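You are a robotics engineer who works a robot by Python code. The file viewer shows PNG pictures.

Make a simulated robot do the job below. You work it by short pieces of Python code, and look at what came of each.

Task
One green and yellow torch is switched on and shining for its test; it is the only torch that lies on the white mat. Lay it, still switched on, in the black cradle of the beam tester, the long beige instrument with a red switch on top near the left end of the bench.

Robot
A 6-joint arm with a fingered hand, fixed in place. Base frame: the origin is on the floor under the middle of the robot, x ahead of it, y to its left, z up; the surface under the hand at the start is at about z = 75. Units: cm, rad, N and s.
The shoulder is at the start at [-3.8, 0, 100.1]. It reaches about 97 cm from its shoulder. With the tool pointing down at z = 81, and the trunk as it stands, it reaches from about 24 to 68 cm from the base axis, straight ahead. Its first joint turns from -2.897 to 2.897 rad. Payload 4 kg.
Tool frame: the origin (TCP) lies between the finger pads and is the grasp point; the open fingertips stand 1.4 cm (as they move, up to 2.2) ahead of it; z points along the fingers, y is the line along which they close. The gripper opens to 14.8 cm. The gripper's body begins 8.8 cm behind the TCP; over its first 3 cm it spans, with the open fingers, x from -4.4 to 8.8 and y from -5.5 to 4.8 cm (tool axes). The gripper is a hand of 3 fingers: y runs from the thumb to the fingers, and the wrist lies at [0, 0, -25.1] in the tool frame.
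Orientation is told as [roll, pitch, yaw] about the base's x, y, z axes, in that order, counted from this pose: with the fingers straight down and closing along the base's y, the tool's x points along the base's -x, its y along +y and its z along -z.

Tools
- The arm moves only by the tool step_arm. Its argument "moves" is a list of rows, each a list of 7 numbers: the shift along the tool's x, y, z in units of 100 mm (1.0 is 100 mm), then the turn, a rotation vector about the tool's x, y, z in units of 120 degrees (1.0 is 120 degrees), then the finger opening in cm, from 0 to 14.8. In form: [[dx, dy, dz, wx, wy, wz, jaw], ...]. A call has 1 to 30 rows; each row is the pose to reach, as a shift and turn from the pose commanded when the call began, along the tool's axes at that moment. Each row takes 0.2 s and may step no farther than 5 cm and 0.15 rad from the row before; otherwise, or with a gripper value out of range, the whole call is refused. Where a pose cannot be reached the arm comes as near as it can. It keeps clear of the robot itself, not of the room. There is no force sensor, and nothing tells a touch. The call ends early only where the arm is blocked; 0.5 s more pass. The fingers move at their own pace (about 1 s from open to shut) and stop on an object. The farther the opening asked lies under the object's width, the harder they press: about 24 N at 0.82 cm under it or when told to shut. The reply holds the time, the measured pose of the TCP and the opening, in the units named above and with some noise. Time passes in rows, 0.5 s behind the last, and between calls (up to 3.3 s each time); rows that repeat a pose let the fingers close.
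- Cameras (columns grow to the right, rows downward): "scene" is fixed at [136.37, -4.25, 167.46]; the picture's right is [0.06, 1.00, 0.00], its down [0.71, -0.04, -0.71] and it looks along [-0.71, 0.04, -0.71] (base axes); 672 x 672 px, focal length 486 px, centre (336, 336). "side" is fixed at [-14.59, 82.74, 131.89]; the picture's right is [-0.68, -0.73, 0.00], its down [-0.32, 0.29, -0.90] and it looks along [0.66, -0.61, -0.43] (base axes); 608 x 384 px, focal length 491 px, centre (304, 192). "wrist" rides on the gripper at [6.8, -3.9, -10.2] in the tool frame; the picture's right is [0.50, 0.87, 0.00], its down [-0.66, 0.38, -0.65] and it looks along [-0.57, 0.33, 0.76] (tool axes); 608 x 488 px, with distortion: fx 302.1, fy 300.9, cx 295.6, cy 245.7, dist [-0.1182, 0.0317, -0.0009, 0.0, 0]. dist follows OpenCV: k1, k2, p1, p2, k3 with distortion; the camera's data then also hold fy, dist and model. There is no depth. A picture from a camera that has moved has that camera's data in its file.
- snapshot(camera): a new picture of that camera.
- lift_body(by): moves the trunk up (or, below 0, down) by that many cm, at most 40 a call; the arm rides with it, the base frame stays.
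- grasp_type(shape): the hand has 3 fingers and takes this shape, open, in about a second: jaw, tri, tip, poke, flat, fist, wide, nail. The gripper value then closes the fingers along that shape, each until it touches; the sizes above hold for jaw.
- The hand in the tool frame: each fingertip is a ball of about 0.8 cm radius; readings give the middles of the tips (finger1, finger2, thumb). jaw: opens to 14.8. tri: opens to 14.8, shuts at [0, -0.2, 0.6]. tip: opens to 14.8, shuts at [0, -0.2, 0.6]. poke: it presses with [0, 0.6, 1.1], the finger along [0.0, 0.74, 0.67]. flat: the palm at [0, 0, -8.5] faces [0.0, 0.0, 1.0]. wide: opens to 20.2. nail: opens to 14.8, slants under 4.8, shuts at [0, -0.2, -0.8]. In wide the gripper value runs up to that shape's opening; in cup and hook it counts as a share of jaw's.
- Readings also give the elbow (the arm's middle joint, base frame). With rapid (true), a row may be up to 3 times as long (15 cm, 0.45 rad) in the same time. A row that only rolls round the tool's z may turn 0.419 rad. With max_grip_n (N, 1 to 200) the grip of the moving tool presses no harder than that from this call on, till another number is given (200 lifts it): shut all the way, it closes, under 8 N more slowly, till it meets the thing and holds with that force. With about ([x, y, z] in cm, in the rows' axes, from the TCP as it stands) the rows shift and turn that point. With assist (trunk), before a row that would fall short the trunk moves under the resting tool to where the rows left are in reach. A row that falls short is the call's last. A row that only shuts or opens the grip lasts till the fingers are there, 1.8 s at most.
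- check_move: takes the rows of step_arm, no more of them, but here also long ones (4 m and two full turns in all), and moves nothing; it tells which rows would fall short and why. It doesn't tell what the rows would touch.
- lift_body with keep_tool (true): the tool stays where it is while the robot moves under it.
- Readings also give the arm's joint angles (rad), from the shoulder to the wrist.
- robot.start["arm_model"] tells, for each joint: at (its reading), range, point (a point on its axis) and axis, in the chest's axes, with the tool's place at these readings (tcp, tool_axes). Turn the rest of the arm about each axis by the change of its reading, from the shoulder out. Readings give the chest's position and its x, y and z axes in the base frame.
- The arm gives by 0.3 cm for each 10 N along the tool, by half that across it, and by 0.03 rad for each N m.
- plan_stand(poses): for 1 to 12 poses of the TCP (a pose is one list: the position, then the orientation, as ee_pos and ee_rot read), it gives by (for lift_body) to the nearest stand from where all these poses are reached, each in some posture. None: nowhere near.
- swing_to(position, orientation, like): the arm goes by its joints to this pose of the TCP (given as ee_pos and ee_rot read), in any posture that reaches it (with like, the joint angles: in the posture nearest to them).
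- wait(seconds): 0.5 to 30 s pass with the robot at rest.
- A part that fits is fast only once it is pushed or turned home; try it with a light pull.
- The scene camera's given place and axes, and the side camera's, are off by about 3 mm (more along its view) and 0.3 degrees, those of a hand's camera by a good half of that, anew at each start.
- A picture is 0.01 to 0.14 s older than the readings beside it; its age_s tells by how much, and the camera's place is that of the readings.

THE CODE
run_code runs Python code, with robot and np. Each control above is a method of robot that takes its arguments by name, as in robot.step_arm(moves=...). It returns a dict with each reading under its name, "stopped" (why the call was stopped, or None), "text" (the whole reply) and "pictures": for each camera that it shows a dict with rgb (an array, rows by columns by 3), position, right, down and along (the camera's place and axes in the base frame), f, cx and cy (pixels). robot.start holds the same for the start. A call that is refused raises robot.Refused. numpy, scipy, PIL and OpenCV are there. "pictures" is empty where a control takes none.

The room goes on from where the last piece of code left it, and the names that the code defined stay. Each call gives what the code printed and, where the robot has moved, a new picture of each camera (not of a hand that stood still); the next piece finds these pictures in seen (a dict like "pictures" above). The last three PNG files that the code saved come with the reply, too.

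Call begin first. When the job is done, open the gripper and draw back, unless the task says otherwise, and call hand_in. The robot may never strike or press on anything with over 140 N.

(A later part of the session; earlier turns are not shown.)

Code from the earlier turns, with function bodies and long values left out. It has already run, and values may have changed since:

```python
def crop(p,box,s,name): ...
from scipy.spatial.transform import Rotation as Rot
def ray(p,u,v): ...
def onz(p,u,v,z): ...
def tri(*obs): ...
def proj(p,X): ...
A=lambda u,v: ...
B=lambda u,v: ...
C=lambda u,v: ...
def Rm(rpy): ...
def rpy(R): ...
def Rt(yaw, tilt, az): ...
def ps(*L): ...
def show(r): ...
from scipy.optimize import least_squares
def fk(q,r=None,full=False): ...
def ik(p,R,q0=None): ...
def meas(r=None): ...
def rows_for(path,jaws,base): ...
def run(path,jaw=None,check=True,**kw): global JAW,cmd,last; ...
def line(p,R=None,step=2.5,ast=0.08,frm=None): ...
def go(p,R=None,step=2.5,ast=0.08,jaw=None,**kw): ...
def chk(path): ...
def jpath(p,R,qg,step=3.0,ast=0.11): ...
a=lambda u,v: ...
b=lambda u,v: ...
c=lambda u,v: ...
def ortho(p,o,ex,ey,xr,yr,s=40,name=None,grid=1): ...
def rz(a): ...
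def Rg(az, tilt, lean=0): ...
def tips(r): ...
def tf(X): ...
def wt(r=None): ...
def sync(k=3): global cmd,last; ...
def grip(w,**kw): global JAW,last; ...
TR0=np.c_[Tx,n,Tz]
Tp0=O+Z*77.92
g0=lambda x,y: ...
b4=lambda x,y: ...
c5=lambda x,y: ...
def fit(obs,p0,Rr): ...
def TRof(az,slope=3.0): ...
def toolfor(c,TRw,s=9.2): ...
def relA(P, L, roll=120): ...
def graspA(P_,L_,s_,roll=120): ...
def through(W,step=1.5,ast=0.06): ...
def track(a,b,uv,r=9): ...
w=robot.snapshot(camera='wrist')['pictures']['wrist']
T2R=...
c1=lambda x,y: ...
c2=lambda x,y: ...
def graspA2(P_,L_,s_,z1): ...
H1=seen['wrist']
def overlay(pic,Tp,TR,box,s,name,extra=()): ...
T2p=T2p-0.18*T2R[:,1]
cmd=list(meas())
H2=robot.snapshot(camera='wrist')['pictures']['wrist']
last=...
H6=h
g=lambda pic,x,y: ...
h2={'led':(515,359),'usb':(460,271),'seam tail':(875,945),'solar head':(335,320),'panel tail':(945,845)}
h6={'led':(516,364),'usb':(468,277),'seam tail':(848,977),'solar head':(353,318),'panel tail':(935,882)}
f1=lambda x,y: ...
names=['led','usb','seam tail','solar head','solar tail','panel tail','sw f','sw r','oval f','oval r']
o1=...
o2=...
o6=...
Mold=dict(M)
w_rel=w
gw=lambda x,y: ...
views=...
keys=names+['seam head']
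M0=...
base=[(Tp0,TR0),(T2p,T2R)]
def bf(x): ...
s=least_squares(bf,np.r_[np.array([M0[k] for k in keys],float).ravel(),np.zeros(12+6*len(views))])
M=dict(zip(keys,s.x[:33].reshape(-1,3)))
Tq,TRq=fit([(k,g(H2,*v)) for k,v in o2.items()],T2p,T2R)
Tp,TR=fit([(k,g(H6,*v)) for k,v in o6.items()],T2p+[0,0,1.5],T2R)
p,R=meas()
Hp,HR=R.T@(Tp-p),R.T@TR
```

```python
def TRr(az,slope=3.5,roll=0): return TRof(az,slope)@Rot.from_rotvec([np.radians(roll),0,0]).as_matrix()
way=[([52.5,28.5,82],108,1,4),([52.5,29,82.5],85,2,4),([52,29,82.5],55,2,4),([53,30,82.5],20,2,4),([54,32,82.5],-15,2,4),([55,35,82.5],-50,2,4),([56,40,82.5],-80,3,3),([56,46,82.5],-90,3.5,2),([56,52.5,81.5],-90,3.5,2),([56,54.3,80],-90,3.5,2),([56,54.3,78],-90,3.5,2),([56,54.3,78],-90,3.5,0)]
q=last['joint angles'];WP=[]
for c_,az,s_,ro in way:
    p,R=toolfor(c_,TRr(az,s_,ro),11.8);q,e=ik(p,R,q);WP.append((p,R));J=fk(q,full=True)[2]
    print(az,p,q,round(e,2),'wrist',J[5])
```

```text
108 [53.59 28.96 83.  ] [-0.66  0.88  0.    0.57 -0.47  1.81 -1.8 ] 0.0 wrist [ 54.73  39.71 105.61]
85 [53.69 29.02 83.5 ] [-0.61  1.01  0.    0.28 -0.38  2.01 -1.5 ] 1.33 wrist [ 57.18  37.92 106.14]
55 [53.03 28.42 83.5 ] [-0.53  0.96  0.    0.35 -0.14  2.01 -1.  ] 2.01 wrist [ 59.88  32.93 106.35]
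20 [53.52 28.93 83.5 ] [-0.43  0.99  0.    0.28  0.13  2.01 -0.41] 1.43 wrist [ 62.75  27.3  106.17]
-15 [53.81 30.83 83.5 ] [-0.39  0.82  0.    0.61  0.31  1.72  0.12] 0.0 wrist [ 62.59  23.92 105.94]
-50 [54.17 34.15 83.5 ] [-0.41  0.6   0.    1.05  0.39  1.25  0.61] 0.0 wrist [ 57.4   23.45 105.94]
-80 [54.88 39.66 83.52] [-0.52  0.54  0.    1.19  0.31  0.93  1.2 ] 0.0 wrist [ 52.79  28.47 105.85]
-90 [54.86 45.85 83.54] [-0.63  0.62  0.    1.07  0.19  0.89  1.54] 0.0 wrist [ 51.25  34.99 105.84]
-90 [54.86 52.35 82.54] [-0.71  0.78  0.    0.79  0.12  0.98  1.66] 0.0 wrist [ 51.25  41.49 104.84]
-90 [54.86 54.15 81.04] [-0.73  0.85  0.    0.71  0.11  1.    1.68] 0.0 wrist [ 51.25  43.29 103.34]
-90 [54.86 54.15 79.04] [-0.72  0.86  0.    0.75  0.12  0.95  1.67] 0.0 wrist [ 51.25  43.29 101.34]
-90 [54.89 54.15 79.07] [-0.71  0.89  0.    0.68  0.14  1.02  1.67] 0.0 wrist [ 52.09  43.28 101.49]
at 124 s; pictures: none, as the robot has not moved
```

```python
way=[([52,29,82],110,-2,4),([51.5,30,84.5],105,-13,2),([51.5,30,85],80,-17,0),([51.5,30,85],55,-17,0),([52,30,85],20,-17,0),([53,32,85],-15,-13,1),([55,35,84],-50,-4,3),([56,40,83],-80,3,3),([56,46,82.5],-90,3.5,2),([56,52.5,81.8],-90,3.5,2)]
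q=last['joint angles'];WP=[]
for c_,az,s_,ro in way:
    TRw=TRr(az,s_,ro);p,R=toolfor(c_,TRw,11.8);q,e=ik(p,R,q);WP.append((p,R));J=fk(q,full=True)[2]
    print(az,p,q,round(e,2),'head',np.array(c_)-11.8*TRw[:,0])
print(chk(WP[:6]))
```

```text
110 [53.09 29.45 83.  ] [-0.66  0.83  0.    0.65 -0.43  1.75 -1.82] 0.0 head [56.03 17.92 81.59]
105 [52.65 30.15 85.53] [-0.6   0.73  0.    0.71 -0.24  1.69 -1.79] 0.0 head [54.48 18.89 81.85]
80 [52.55 29.57 86.06] [-0.55  0.66  0.    0.81 -0.12  1.61 -1.39] 0.0 head [49.54 18.89 81.55]
55 [52.27 29.17 86.06] [-0.52  0.63  0.    0.87 -0.06  1.57 -0.98] 0.0 head [45.03 20.76 81.55]
20 [52.16 28.88 86.06] [-0.49  0.56  0.    0.99  0.01  1.46 -0.41] 0.0 head [41.4  26.14 81.55]
-15 [52.56 30.95 86.05] [-0.48  0.57  0.    0.98  0.1   1.42  0.17] 0.0 head [41.89 34.98 82.35]
-50 [54.12 34.24 85.03] [-0.46  0.57  0.    1.03  0.26  1.25  0.7 ] 0.0 head [47.43 44.02 83.18]
-80 [54.88 39.66 84.02] [-0.52  0.53  0.    1.18  0.3   0.94  1.21] 0.0 head [53.95 51.6  83.62]
-90 [54.86 45.85 83.54] [-0.63  0.62  0.    1.07  0.19  0.89  1.54] 0.0 head [56.   57.78 83.22]
-90 [54.86 52.35 82.84] [-0.71  0.78  0.    0.79  0.12  0.99  1.66] 0.0 head [56.   64.28 82.52]
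every row is in reach
fingertips at the last pose, as now bent (base frame): [[53.4, 34.1, 85.9], [53.5, 29.5, 85.5], [50.6, 30.3, 85.9]]
at 124 s; pictures: scene, wrist, side
```

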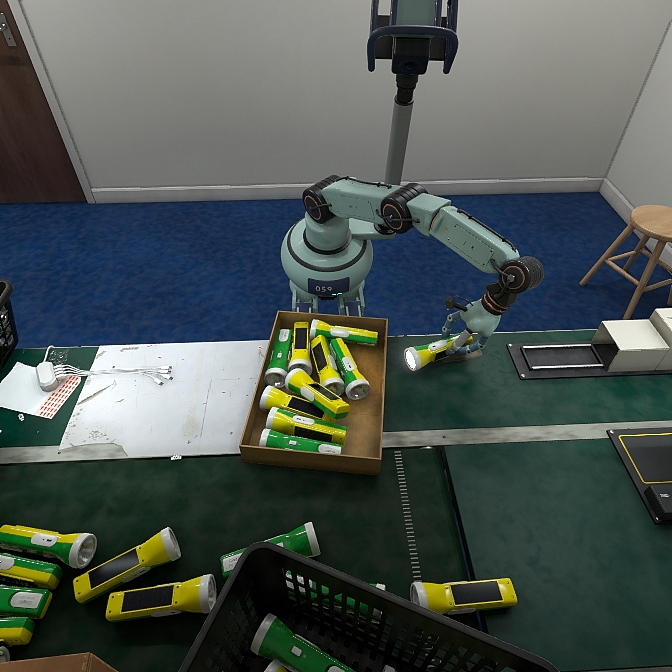

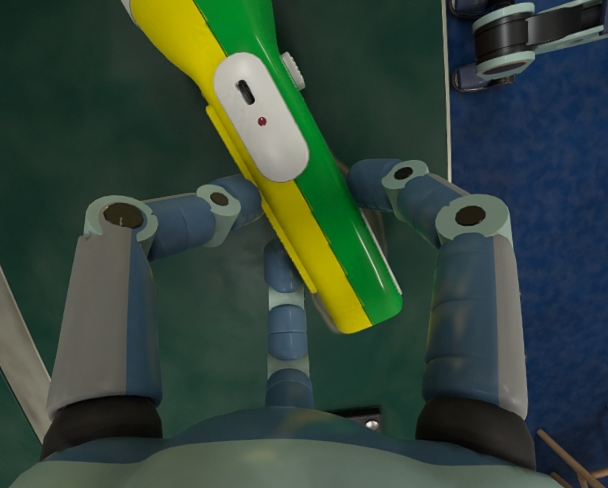

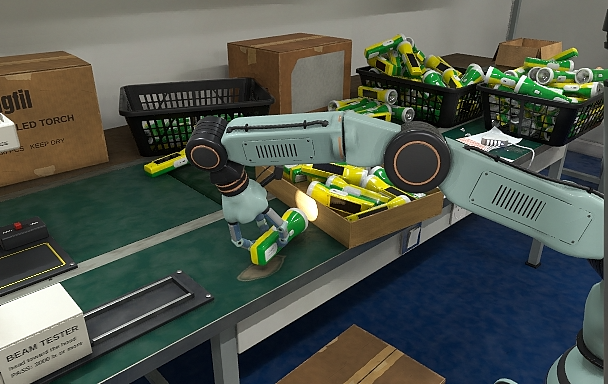

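```python
uv6=[(262,121),(245,92),(372,325),(207,106)]
def slip():
    h=robot.snapshot(camera='wrist')['pictures']['wrist'];d=track(H6,h,uv6);print('slip',d.ravel(),last['fingertips']);return np.abs(d).max(),h
run(through(WP[:2],0.7,0.035));slip();
```

```text
at [52.62 30.19 85.56] err [-0.03  0.04  0.03] rot err [ 0.22 -0.32 -0.2 ] w 3.91 q [-0.604, 0.73, 0.0, 0.717, -0.241, 1.686, -1.785]
slip [ 0.25 -0.52  0.43 -0.53 -0.43  0.62  0.93 -0.89] [[2.84, 1.76, 0.57], [-1.63, 0.48, 0.25], [-0.01, -2.1, 0.41]]
at 127 s; pictures: scene, wrist, side
```

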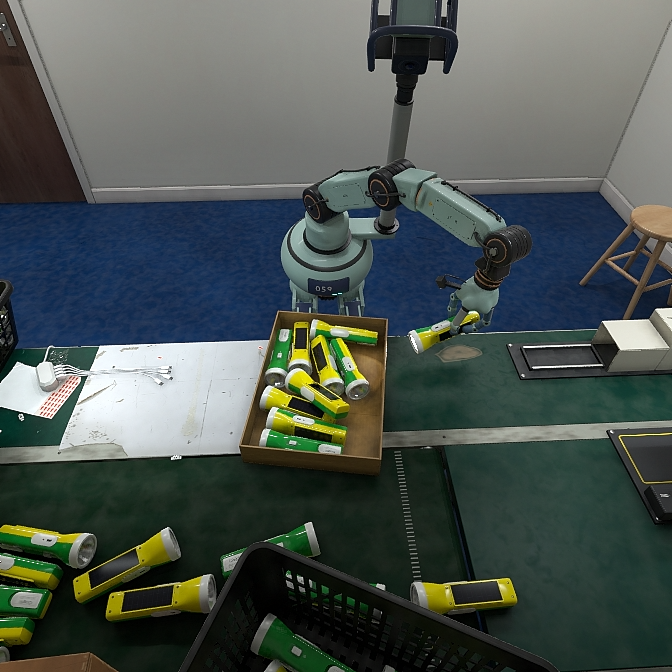

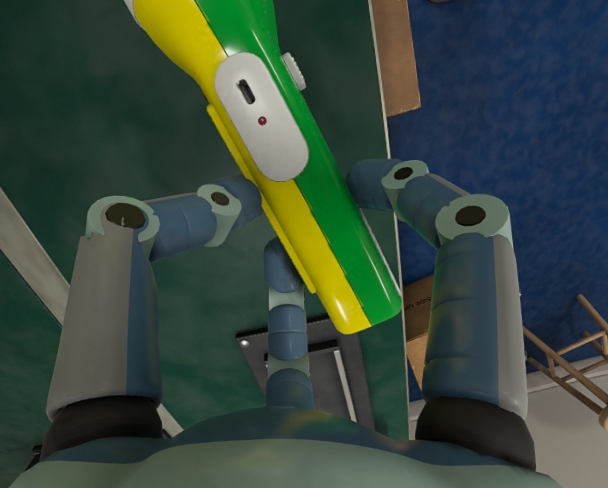

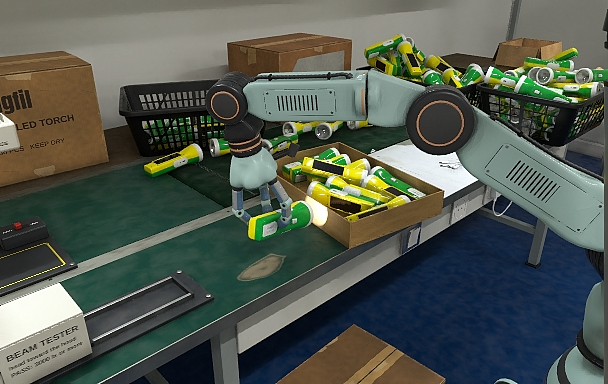

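```python
for seg in (WP[2:5],WP[5:7],WP[7:9]):
    if not run(through(seg,1.0,0.07)): break
    m,h=slip()
    if m>8: break
crop(h,(90,0,440,350),3,'a.png');H7=h
```

```text
at [52.21 28.84 86.11] err [ 0.05 -0.04  0.05] rot err [ 0.03 -0.21  0.22] w 3.91 q [-0.49, 0.557, 0.0, 0.991, 0.01, 1.457, -0.417]
slip [ 0.2  -0.72  0.39 -1.03 -1.86  0.89  1.05 -1.15] [[2.84, 1.76, 0.57], [-1.63, 0.48, 0.25], [-0.01, -2.1, 0.41]]
at [54.1  34.05 85.01] err [-0.02 -0.19 -0.02] rot err [ 0.02 -0.28 -0.01] w 3.97 q [-0.456, 0.565, 0.0, 1.038, 0.258, 1.25, 0.696]
slip [-0.11 -0.78  0.2  -1.2  -2.    1.18  0.63 -1.38] [[2.84, 1.76, 0.57], [-1.63, 0.48, 0.25], [0.06, -2.09, 0.31]]
at [54.93 45.73 83.61] err [ 0.07 -0.12  0.07] rot err [ 0.17 -0.58  0.04] w 3.97 q [-0.628, 0.607, 0.0, 1.073, 0.187, 0.887, 1.532]
slip [ 0.02 -0.97  0.31 -1.2  -2.32  1.54 38.96 79.98] [[2.84, 1.76, 0.57], [-1.63, 0.48, 0.25], [0.06, -2.09, 0.31]]
at 139 s; pictures: scene, wrist, side, a.png
```

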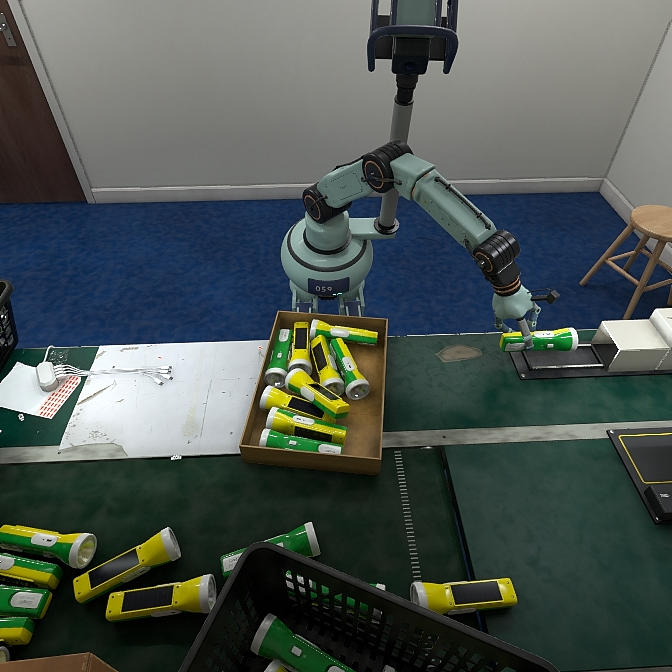

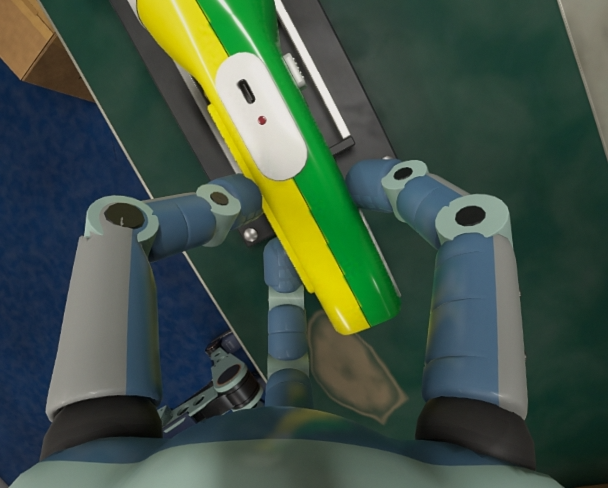

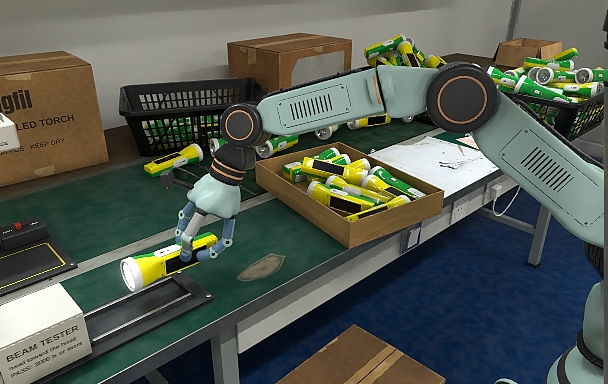

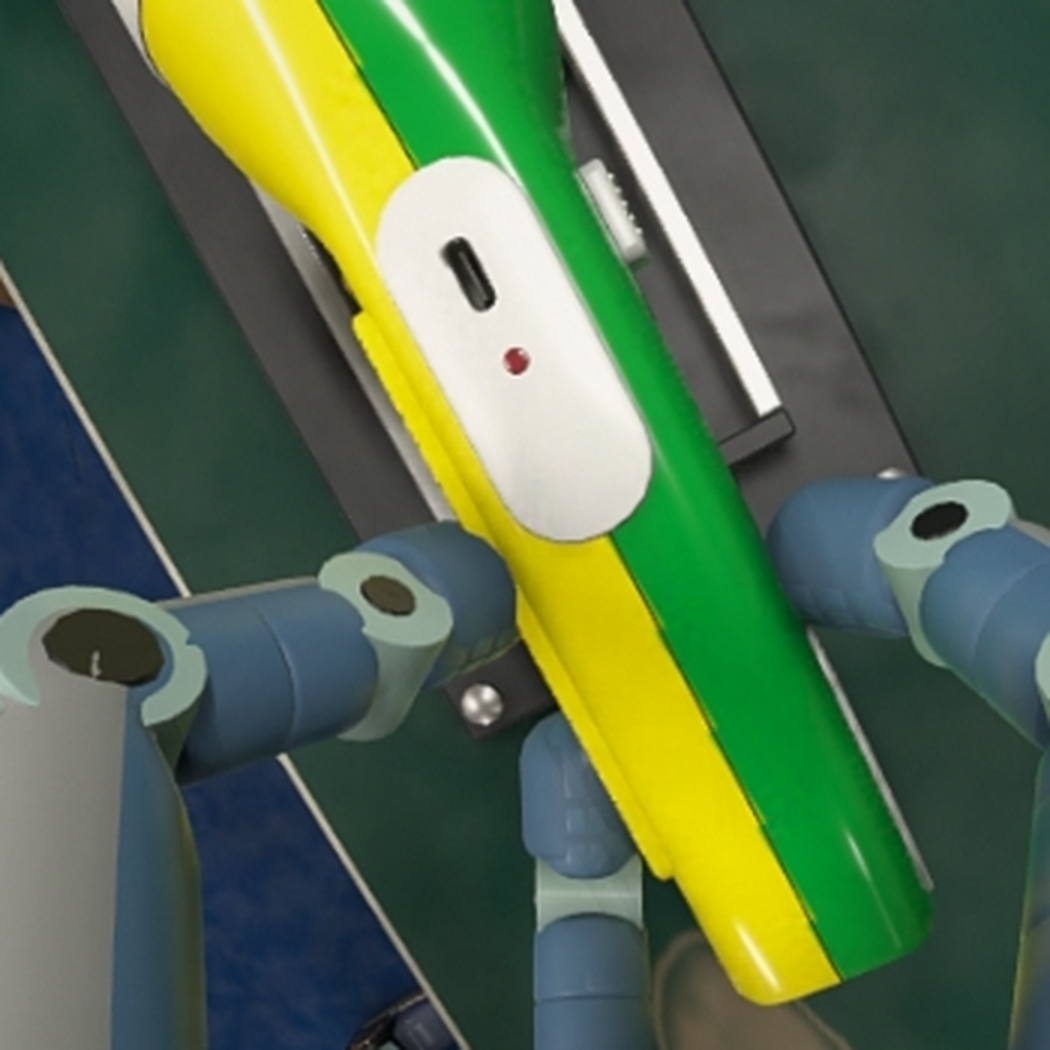

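```python
o7=dict(zip(names,[(516,360),(469,274),(841,982),(354,315),(669,880),(931,887),(598,159),(645,253),(417,167),(611,537)]))
p,R=meas()
Tp,TR=fit([(k,g(H7,*v)) for k,v in o7.items()],p+R@Hp,R@HR);print(Tp,TR,Rot.from_matrix((R@HR).T@TR).as_rotvec()*57.3)
Hp,HR=R.T@(Tp-p),R.T@TR
sync(1)
TRf=TRr(-90,3.0,1.0)
def seat(dz,dy=0,dx=0): return toolfor([55.95+dx,66.08+dy,78.72+dz],TRf,0)
run(through([seat(3.5,-2.0),seat(2.0,-0.3)],1.0,0.04))
H8=robot.snapshot(camera='wrist')['pictures']['wrist']
crop(H8,(90,0,440,350),3,'a.png')
s_=robot.snapshot(camera='scene')['pictures']['scene'];crop(s_,(505,310,625,390),9,'b.png')
s2=robot.snapshot(camera='side')['pictures']['side'];crop(s2,(60,240,220,360),7,'c.png')
```

```text
res [ 0.43  0.19  0.3  -0.48  0.21 -0.42 -0.74  0.15 -1.33 -0.2   0.72  0.05
 -0.09 -0.16  0.46  0.49 -0.21  0.31  0.23  0.04]
[56.11 57.74 83.12] [[-0.01  1.   -0.05]
 [-1.   -0.01 -0.04]
 [-0.04  0.05  1.  ]] [ 0.3  -1.22 -0.4 ]
sync [54.89 45.7  83.65] [0. 0. 0.] [-0.08  0.41 -0.28]
at [54.86 53.87 80.95] err [-0.02  0.11 -0.19] rot err [-0.07  0.31  0.21] w 3.97 q [-0.712, 0.853, 0.0, 0.698, 0.15, 1.026, 1.651]
at 142 s; pictures: scene, wrist, side, a.png, b.png, c.png
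```

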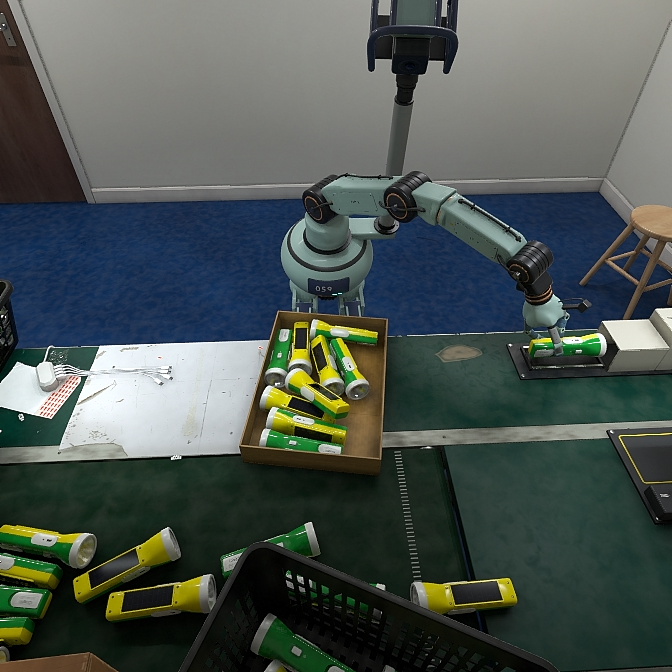

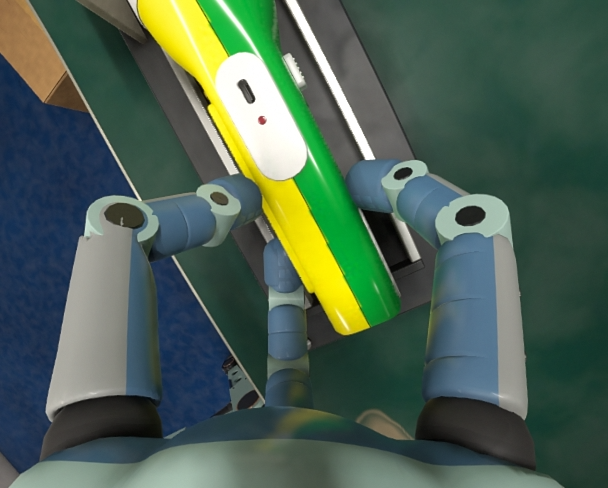

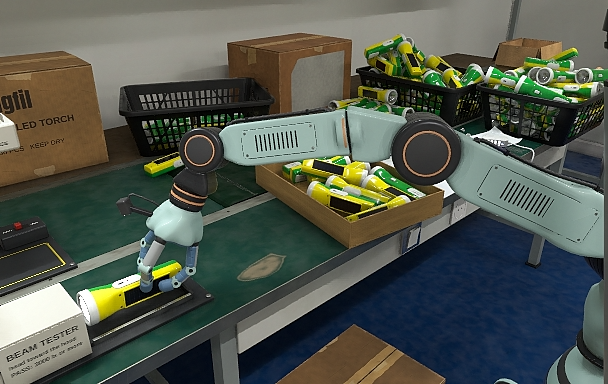

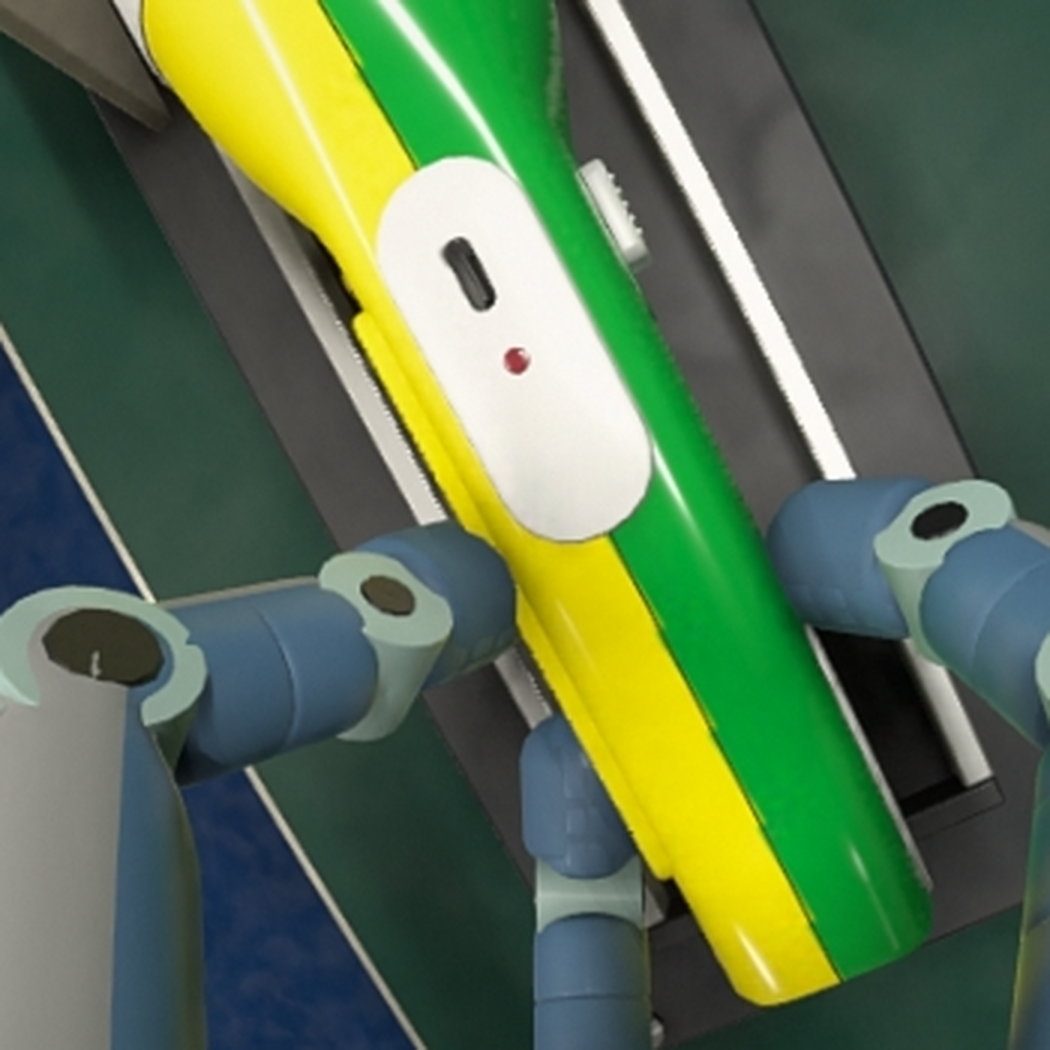

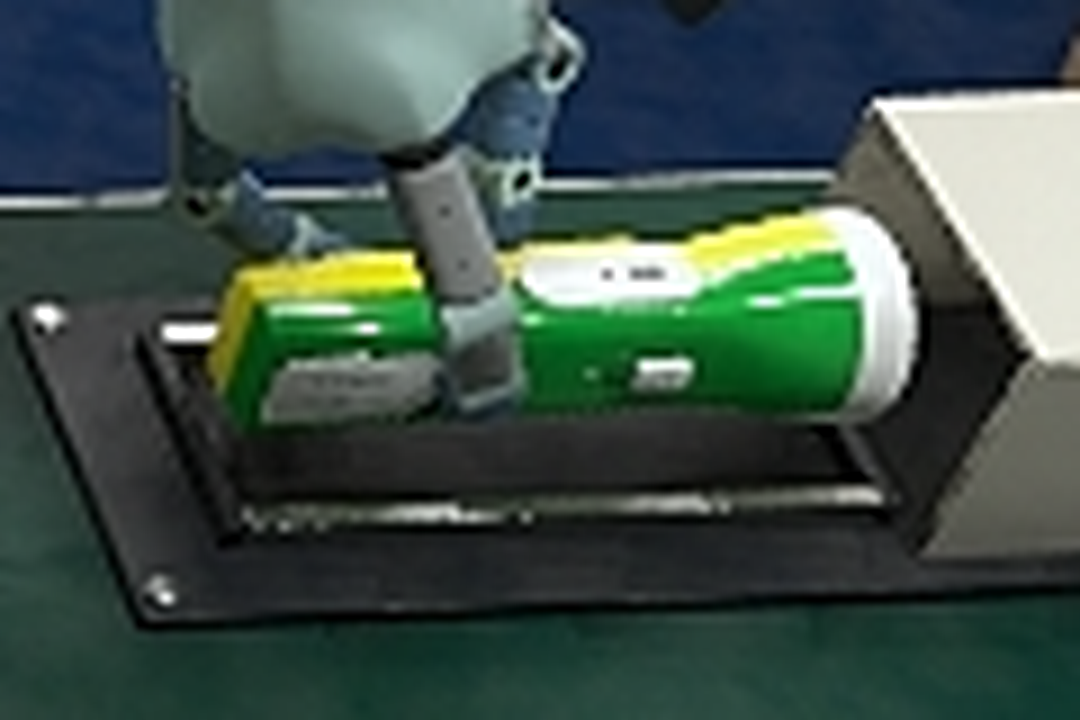

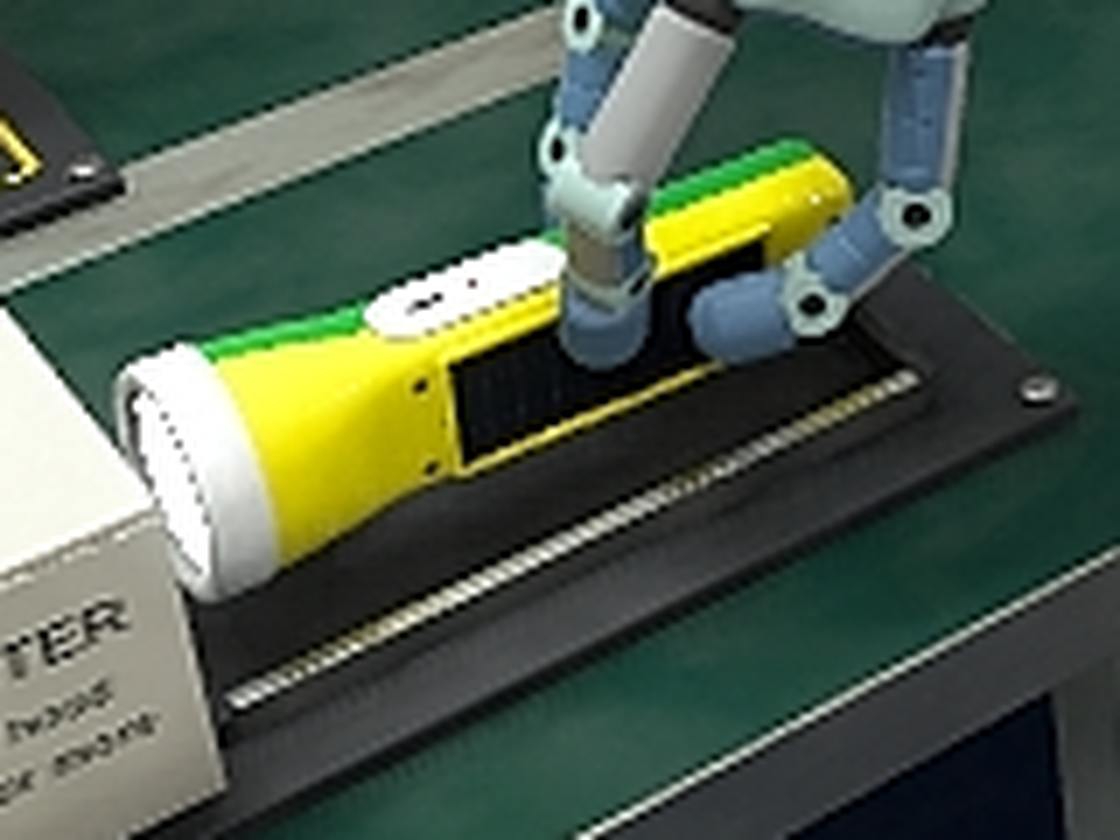

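```python
def shifted(pic,pairs):
    d=np.mean([np.array(uv)-proj(pic,np.array(X_))[0] for X_,uv in pairs],0);q=dict(pic);q['cx']=pic['cx']+d[0];q['cy']=pic['cy']+d[1];print('shift',d);return q
RN,RF,YT,YH,ZT=52.44,59.38,48.68,66.35,76.72
scp=[([RN,YT,ZT],B(216,334)[1:]),([RF,YT,ZT],B(262,438)[1:]),([RN,YH,ZT],B(555,324)[1:]),([RF,YH,ZT],B(614,426)[1:])]
sdp=[([RN,YT,ZT],C(953,320)[1:]),([RF,YT,ZT],C(860,236)[1:]),([RN,YH,ZT],C(467,553)[1:])]
rim=[[52.72,YT,ZT],[59.1,YT,ZT],[59.1,YH,ZT],[52.72,YH,ZT],[52.72,YT,ZT]]
def look(wr=None):
    p,R=meas();Tp,TR=p+R@Hp,R@HR
    print('head front bottom',Tp+TR@[0,0,-2.9],'tail bottom',Tp+TR@[17.15,0,-2],'tips',wt().ravel())
    a_=robot.snapshot(camera='scene')['pictures']['scene'];b_=robot.snapshot(camera='side')['pictures']['side'];c_=robot.snapshot(camera='wrist')['pictures']['wrist']
    overlay(shifted(a_,scp),Tp,TR,(510,320,620,385),10,'a.png',[rim])
    overlay(shifted(b_,sdp),Tp,TR,(65,250,215,355),8,'b.png',[rim])
    overlay(c_,Tp,TR,(90,0,460,370),3,'c.png',[np.linspace(rim[i],rim[i+1],20) for i in range(4)])
    return c_
look();
print('rail end seen by wrist',onz(*g(H8,981,783),ZT))
```

```text
head front bottom [55.92 66.05 77.62] tail bottom [55.96 48.87 77.64] tips [58.24 53.98 80.8  53.77 52.9  80.04 53.84 55.67 81.37]
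shift [1.12 0.59]
shift [-0.96 -1.08]
rail end seen by wrist [59.51 48.58 76.72]
at 142 s; pictures: a.png, b.png, c.png
```

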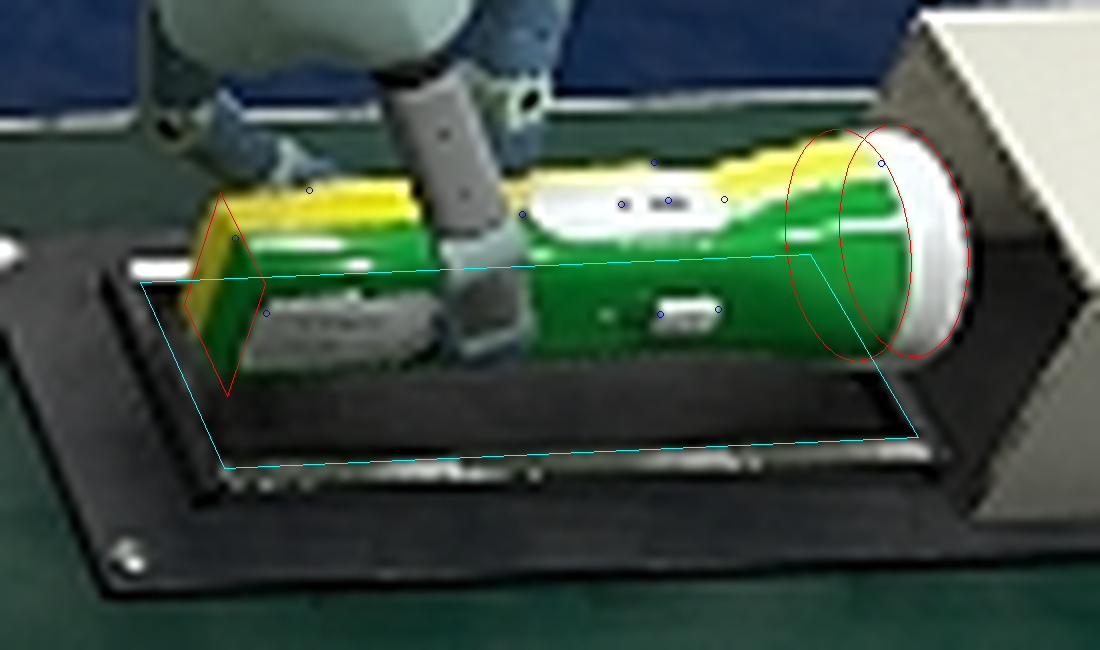

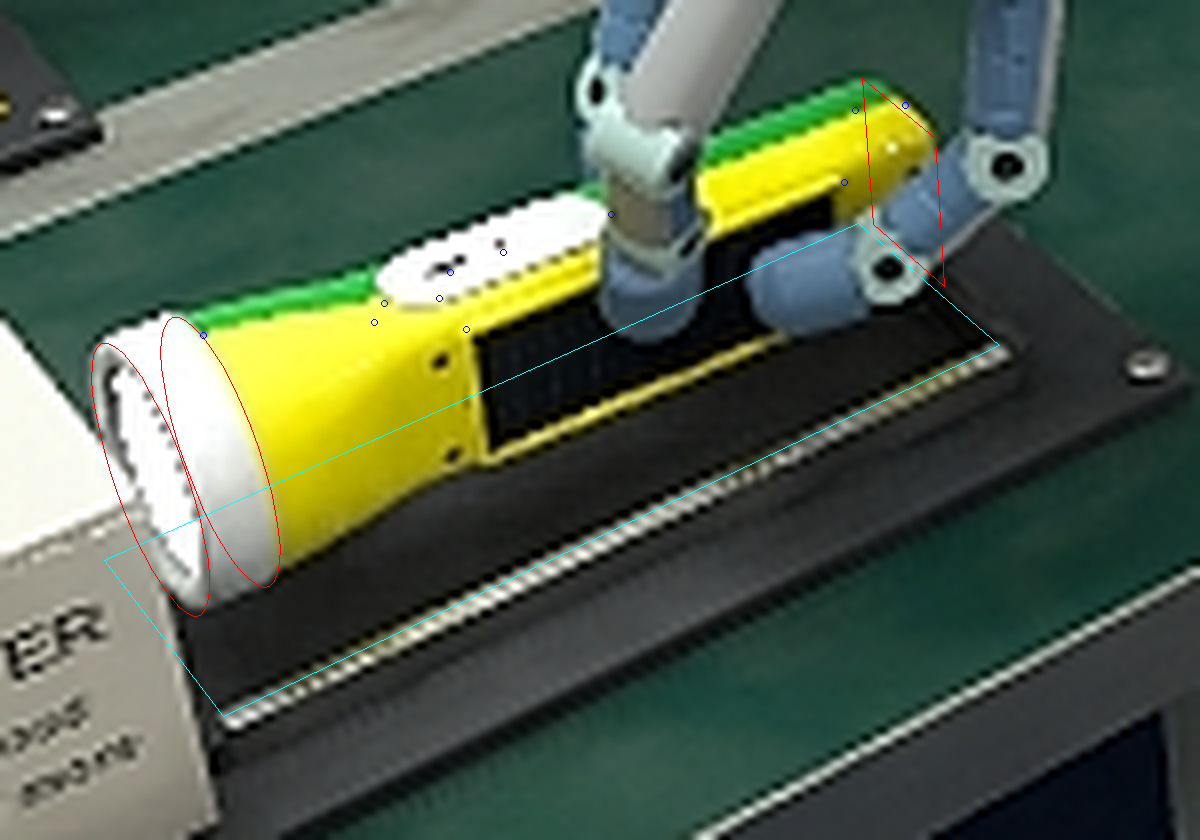

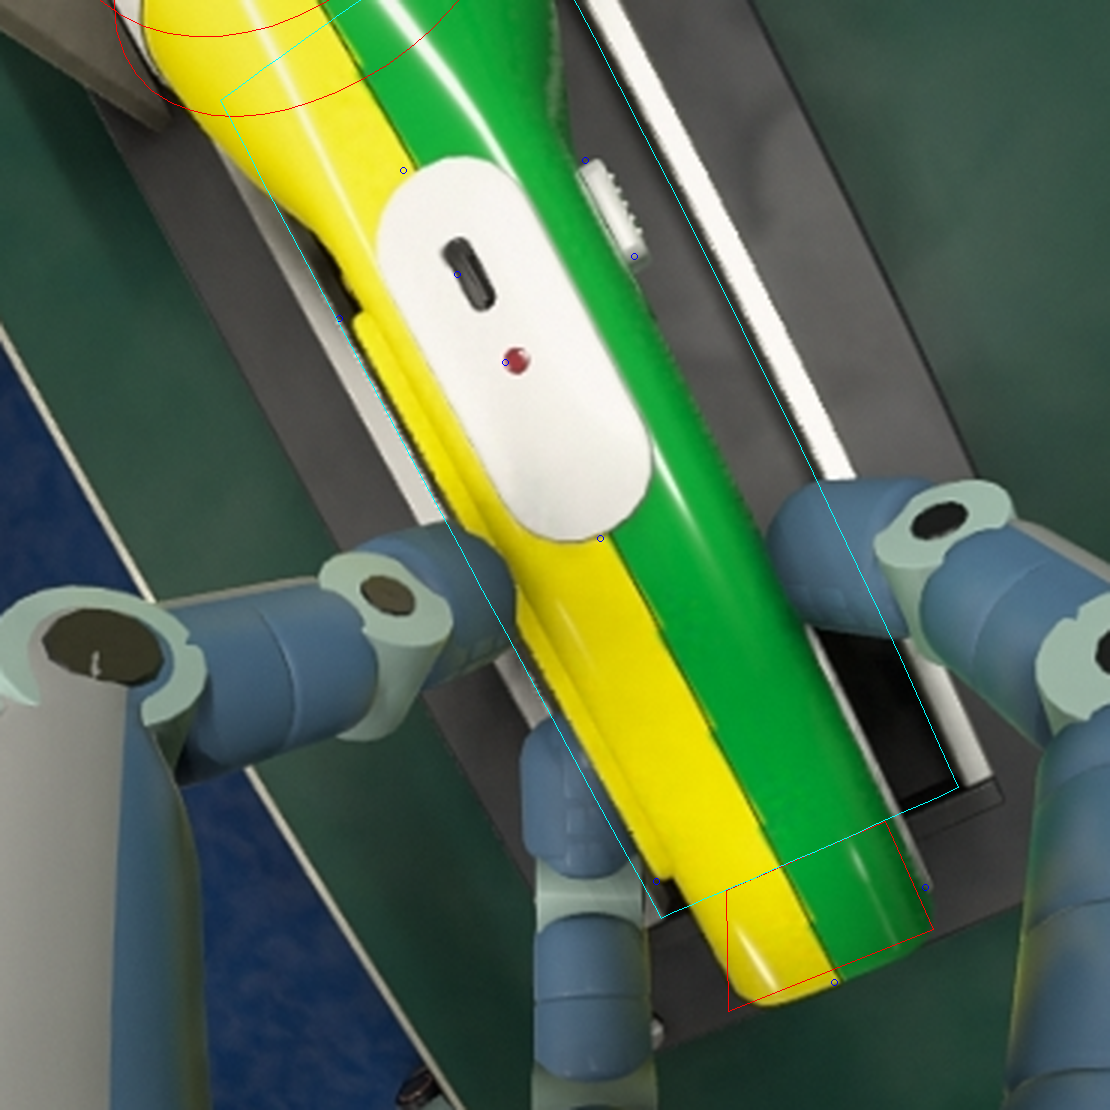

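```python
sync(1)
uv8=[(262,120),(246,91),(370,326),(229,55)]
ytar=cmd[0][1];xtar=cmd[0][0]+0.05
def down(dz):
    p,_=meas()
    go(cmd[0]+[0.5*(xtar-p[0]),0.5*(ytar-p[1]),-dz],step=0.25)
    h=robot.snapshot(camera='wrist')['pictures']['wrist'];d=track(H8,h,uv8)
    p,R=meas();Tp,TR=p+R@Hp,R@HR
    print('   head',Tp+TR@[0,0,-2.9],'tail',Tp+TR@[17.15,0,-2],'slip',d.ravel());return np.abs(d).max()
for dz in (0.6,0.3,0.25,0.25):
    if down(dz)>1.5: break
look();
```

```text
sync [54.85 53.87 80.93] [0. 0. 0.] [ 0.12 -0.28 -0.02]
at [54.88 53.79 80.43] err [ 0.01 -0.08  0.1 ] rot err [ 0. -0.  0.] w 3.97 q [-0.712, 0.859, 0.0, 0.705, 0.15, 1.016, 1.649]
   head [55.95 65.97 77.1 ] tail [55.98 48.79 77.12] slip [-0.   -0.03  0.01 -0.01 -0.06 -0.02  0.02  0.09]
at [54.88 53.97 80.18] err [-0.    0.06  0.15] rot err [ 0. -0.  0.] w 3.97 q [-0.712, 0.86, 0.0, 0.709, 0.152, 1.009, 1.648]
   head [55.95 66.15 76.85] tail [55.98 48.97 76.87] slip [-0.   -0.02  0.02 -0.01 -0.06 -0.    0.03  0.09]
at [54.94 53.92 79.88] err [0.05 0.06 0.1 ] rot err [ 0. -0.  0.] w 3.97 q [-0.712, 0.866, 0.0, 0.71, 0.152, 1.004, 1.646]
   head [56.01 66.1  76.55] tail [56.04 48.92 76.57] slip [-0.01 -0.04  0.03 -0.01 -0.1   0.    0.04  0.1 ]
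at [54.97 53.94 79.49] err [ 0.09  0.11 -0.04] rot err [ 0. -0.  0.] w 3.97 q [-0.709, 0.867, 0.0, 0.714, 0.155, 0.997, 1.641]
   head [56.04 66.12 76.16] tail [56.07 48.94 76.18] slip [ 0.   -0.03  0.04  0.   -0.19 -0.06  0.04  0.22]
head front bottom [56.04 66.12 76.16] tail bottom [56.07 48.94 76.18] tips [58.35 54.04 79.34 53.88 52.97 78.58 53.95 55.74 79.91]
shift [1.12 0.59]
shift [-0.96 -1.08]
at 145 s; pictures: scene, wrist, side, a.png, b.png, c.png
```

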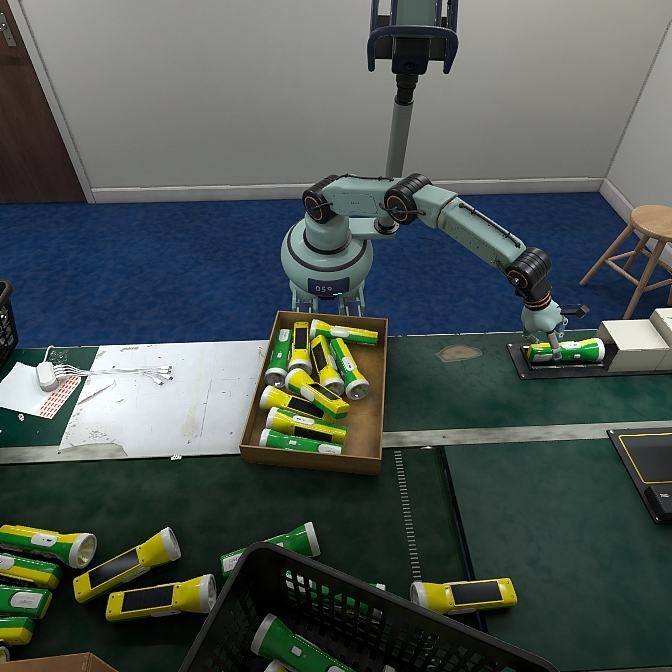

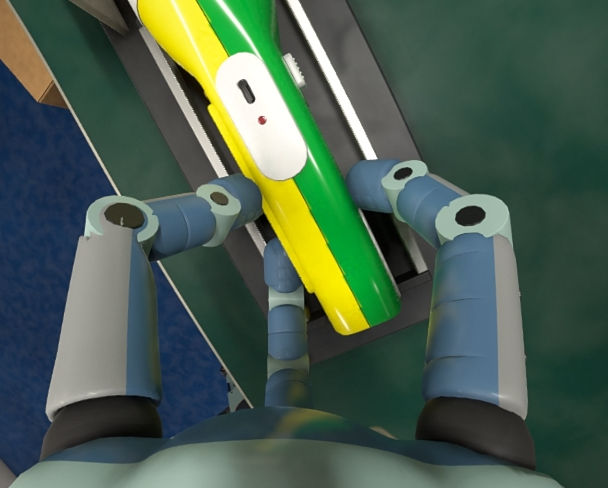

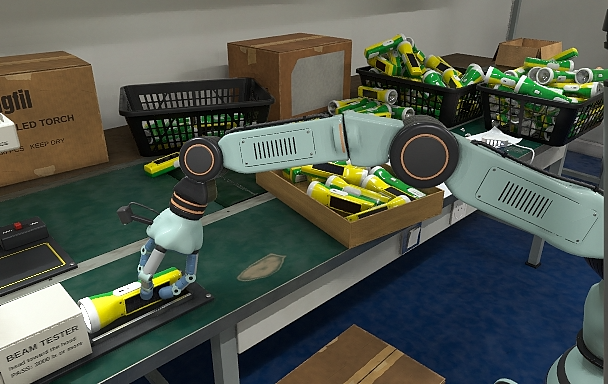

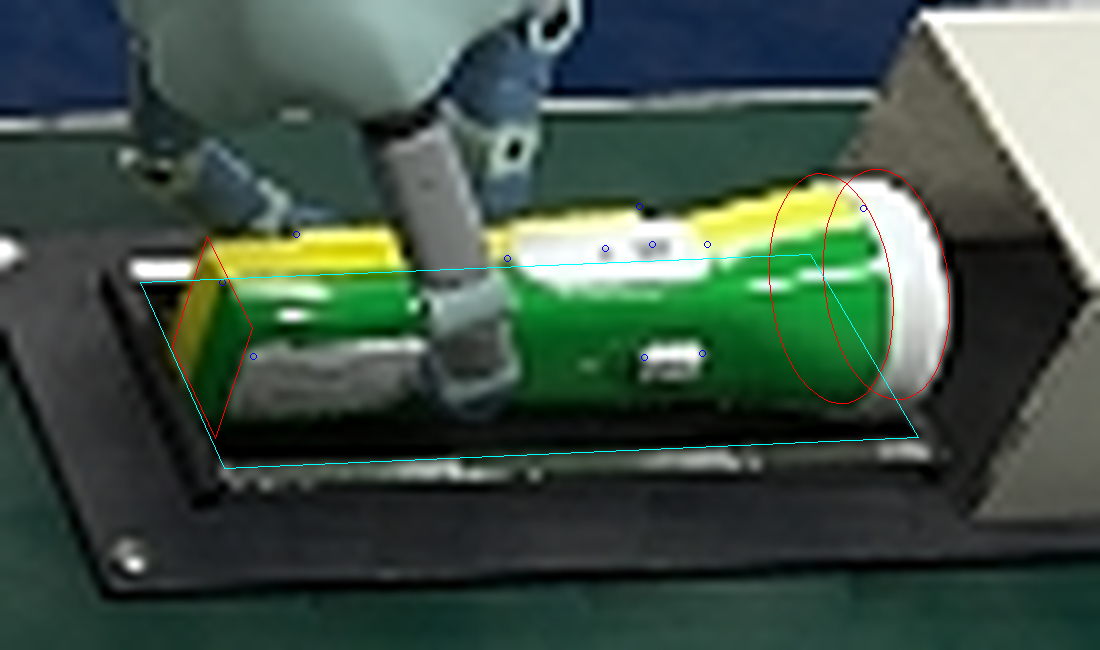

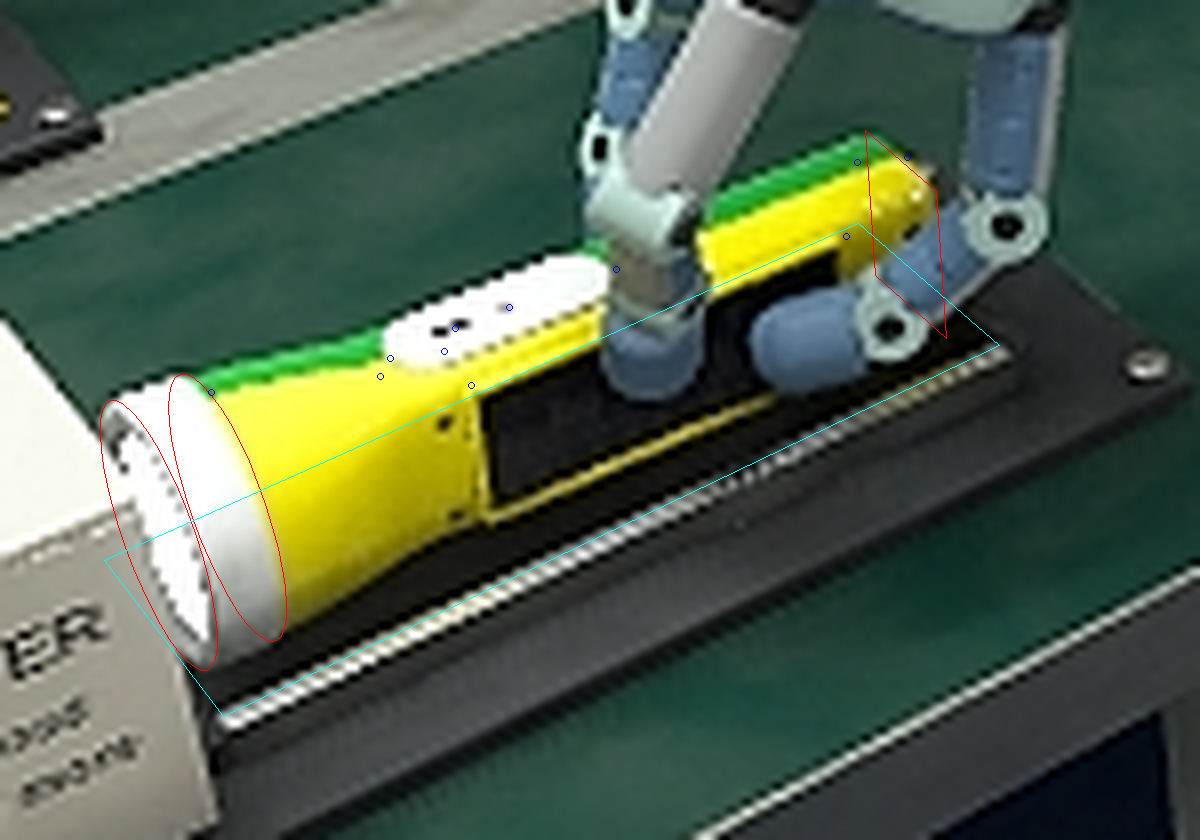

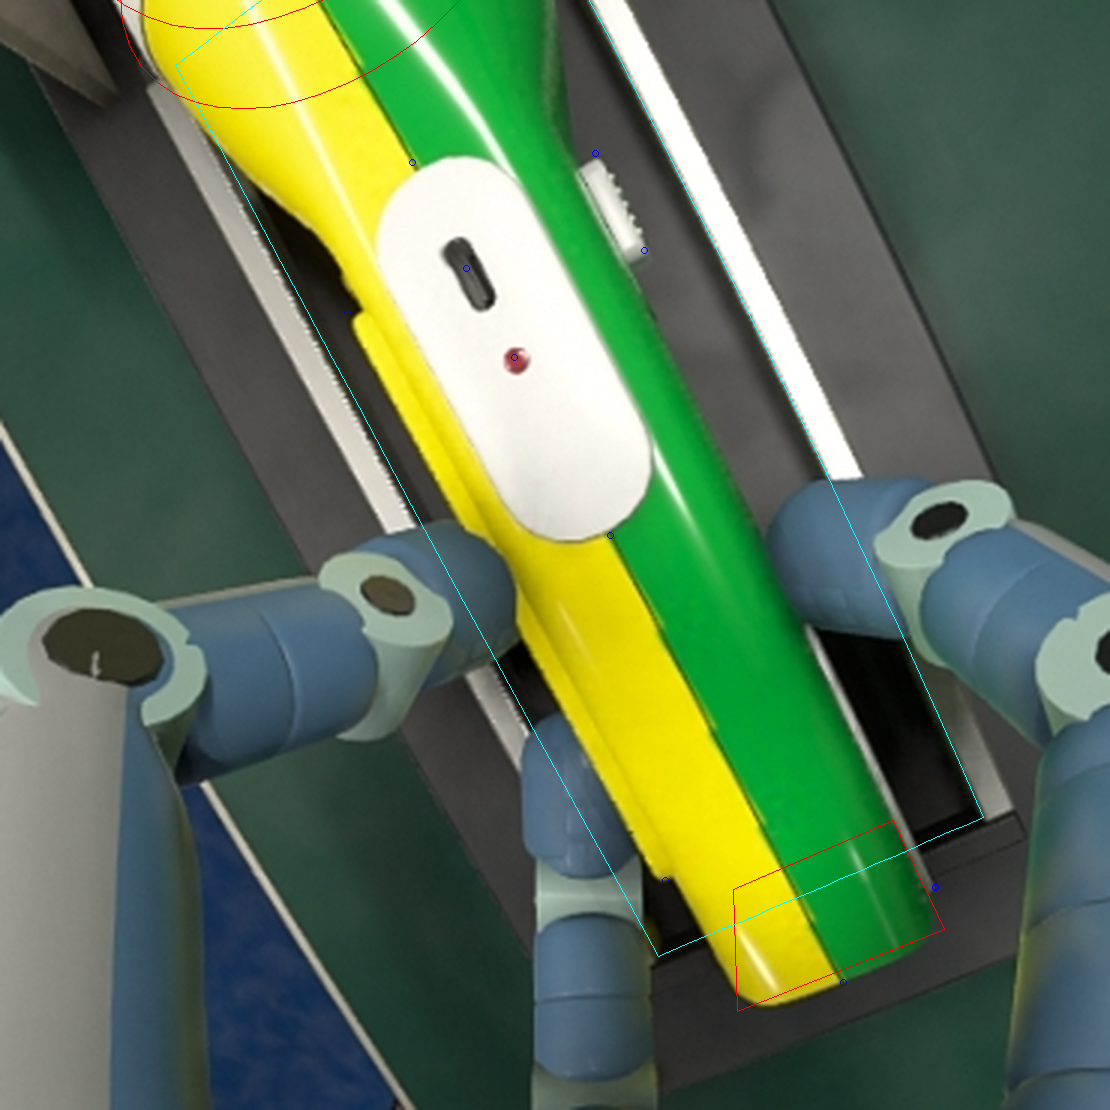

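```python
for dz in (0.15,0.15,0.15,0.12,0.12):
    if down(dz)>1.2: break
print(wt())
```

```text
at [54.85 53.82 79.35] err [ 0.01  0.02 -0.03] rot err [ 0. -0.  0.] w 3.97 q [-0.709, 0.86, 0.0, 0.731, 0.155, 0.988, 1.639]
   head [55.92 66.   76.02] tail [55.95 48.82 76.04] slip [-0.01 -0.03  0.01 -0.03 -0.01 -0.01  0.05 -0.  ]
at [54.91 53.75 79.17] err [ 0.04 -0.07 -0.06] rot err [0.07 0.1  0.09] w 4.0 q [-0.709, 0.862, 0.0, 0.733, 0.157, 0.984, 1.639]
   head [55.96 65.93 75.86] tail [56.01 48.76 75.85] slip [ 0.01  0.21 -0.09  0.12  0.13 -0.14 -0.18 -0.07]
at [54.87 53.89 79.14] err [0.01 0.01 0.06] rot err [ 0.07 -0.03 -0.15] w 4.01 q [-0.709, 0.866, 0.0, 0.73, 0.157, 0.983, 1.639]
   head [55.98 66.07 75.83] tail [55.96 48.89 75.82] slip [ 0.1   0.27 -0.13  0.13  0.06 -0.15 -0.35 -0.21]
at [54.87 53.88 79.13] err [-0.01  0.01  0.17] rot err [ 0.07 -0.03 -0.15] w 3.97 q [-0.709, 0.866, 0.0, 0.731, 0.157, 0.983, 1.639]
   head [55.98 66.06 75.82] tail [55.96 48.88 75.81] slip [-0.27  0.08 -0.41 -0.11  0.13 -0.14 -0.64 -0.58]
at [54.86 53.86 79.1 ] err [-0.03 -0.01  0.26] rot err [ 0.22 -0.08 -0.12] w 4.02 q [-0.709, 0.862, 0.0, 0.737, 0.157, 0.977, 1.637]
   head [55.96 66.05 75.82] tail [55.96 48.87 75.77] slip [-0.59 -0.53 -0.79 -0.64  0.18 -0.11 -1.12 -1.08]
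[[58.24 53.96 78.95]
 [53.77 52.9  78.19]
 [53.76 55.74 79.57]]
at 148 s; pictures: scene, wrist, side
```

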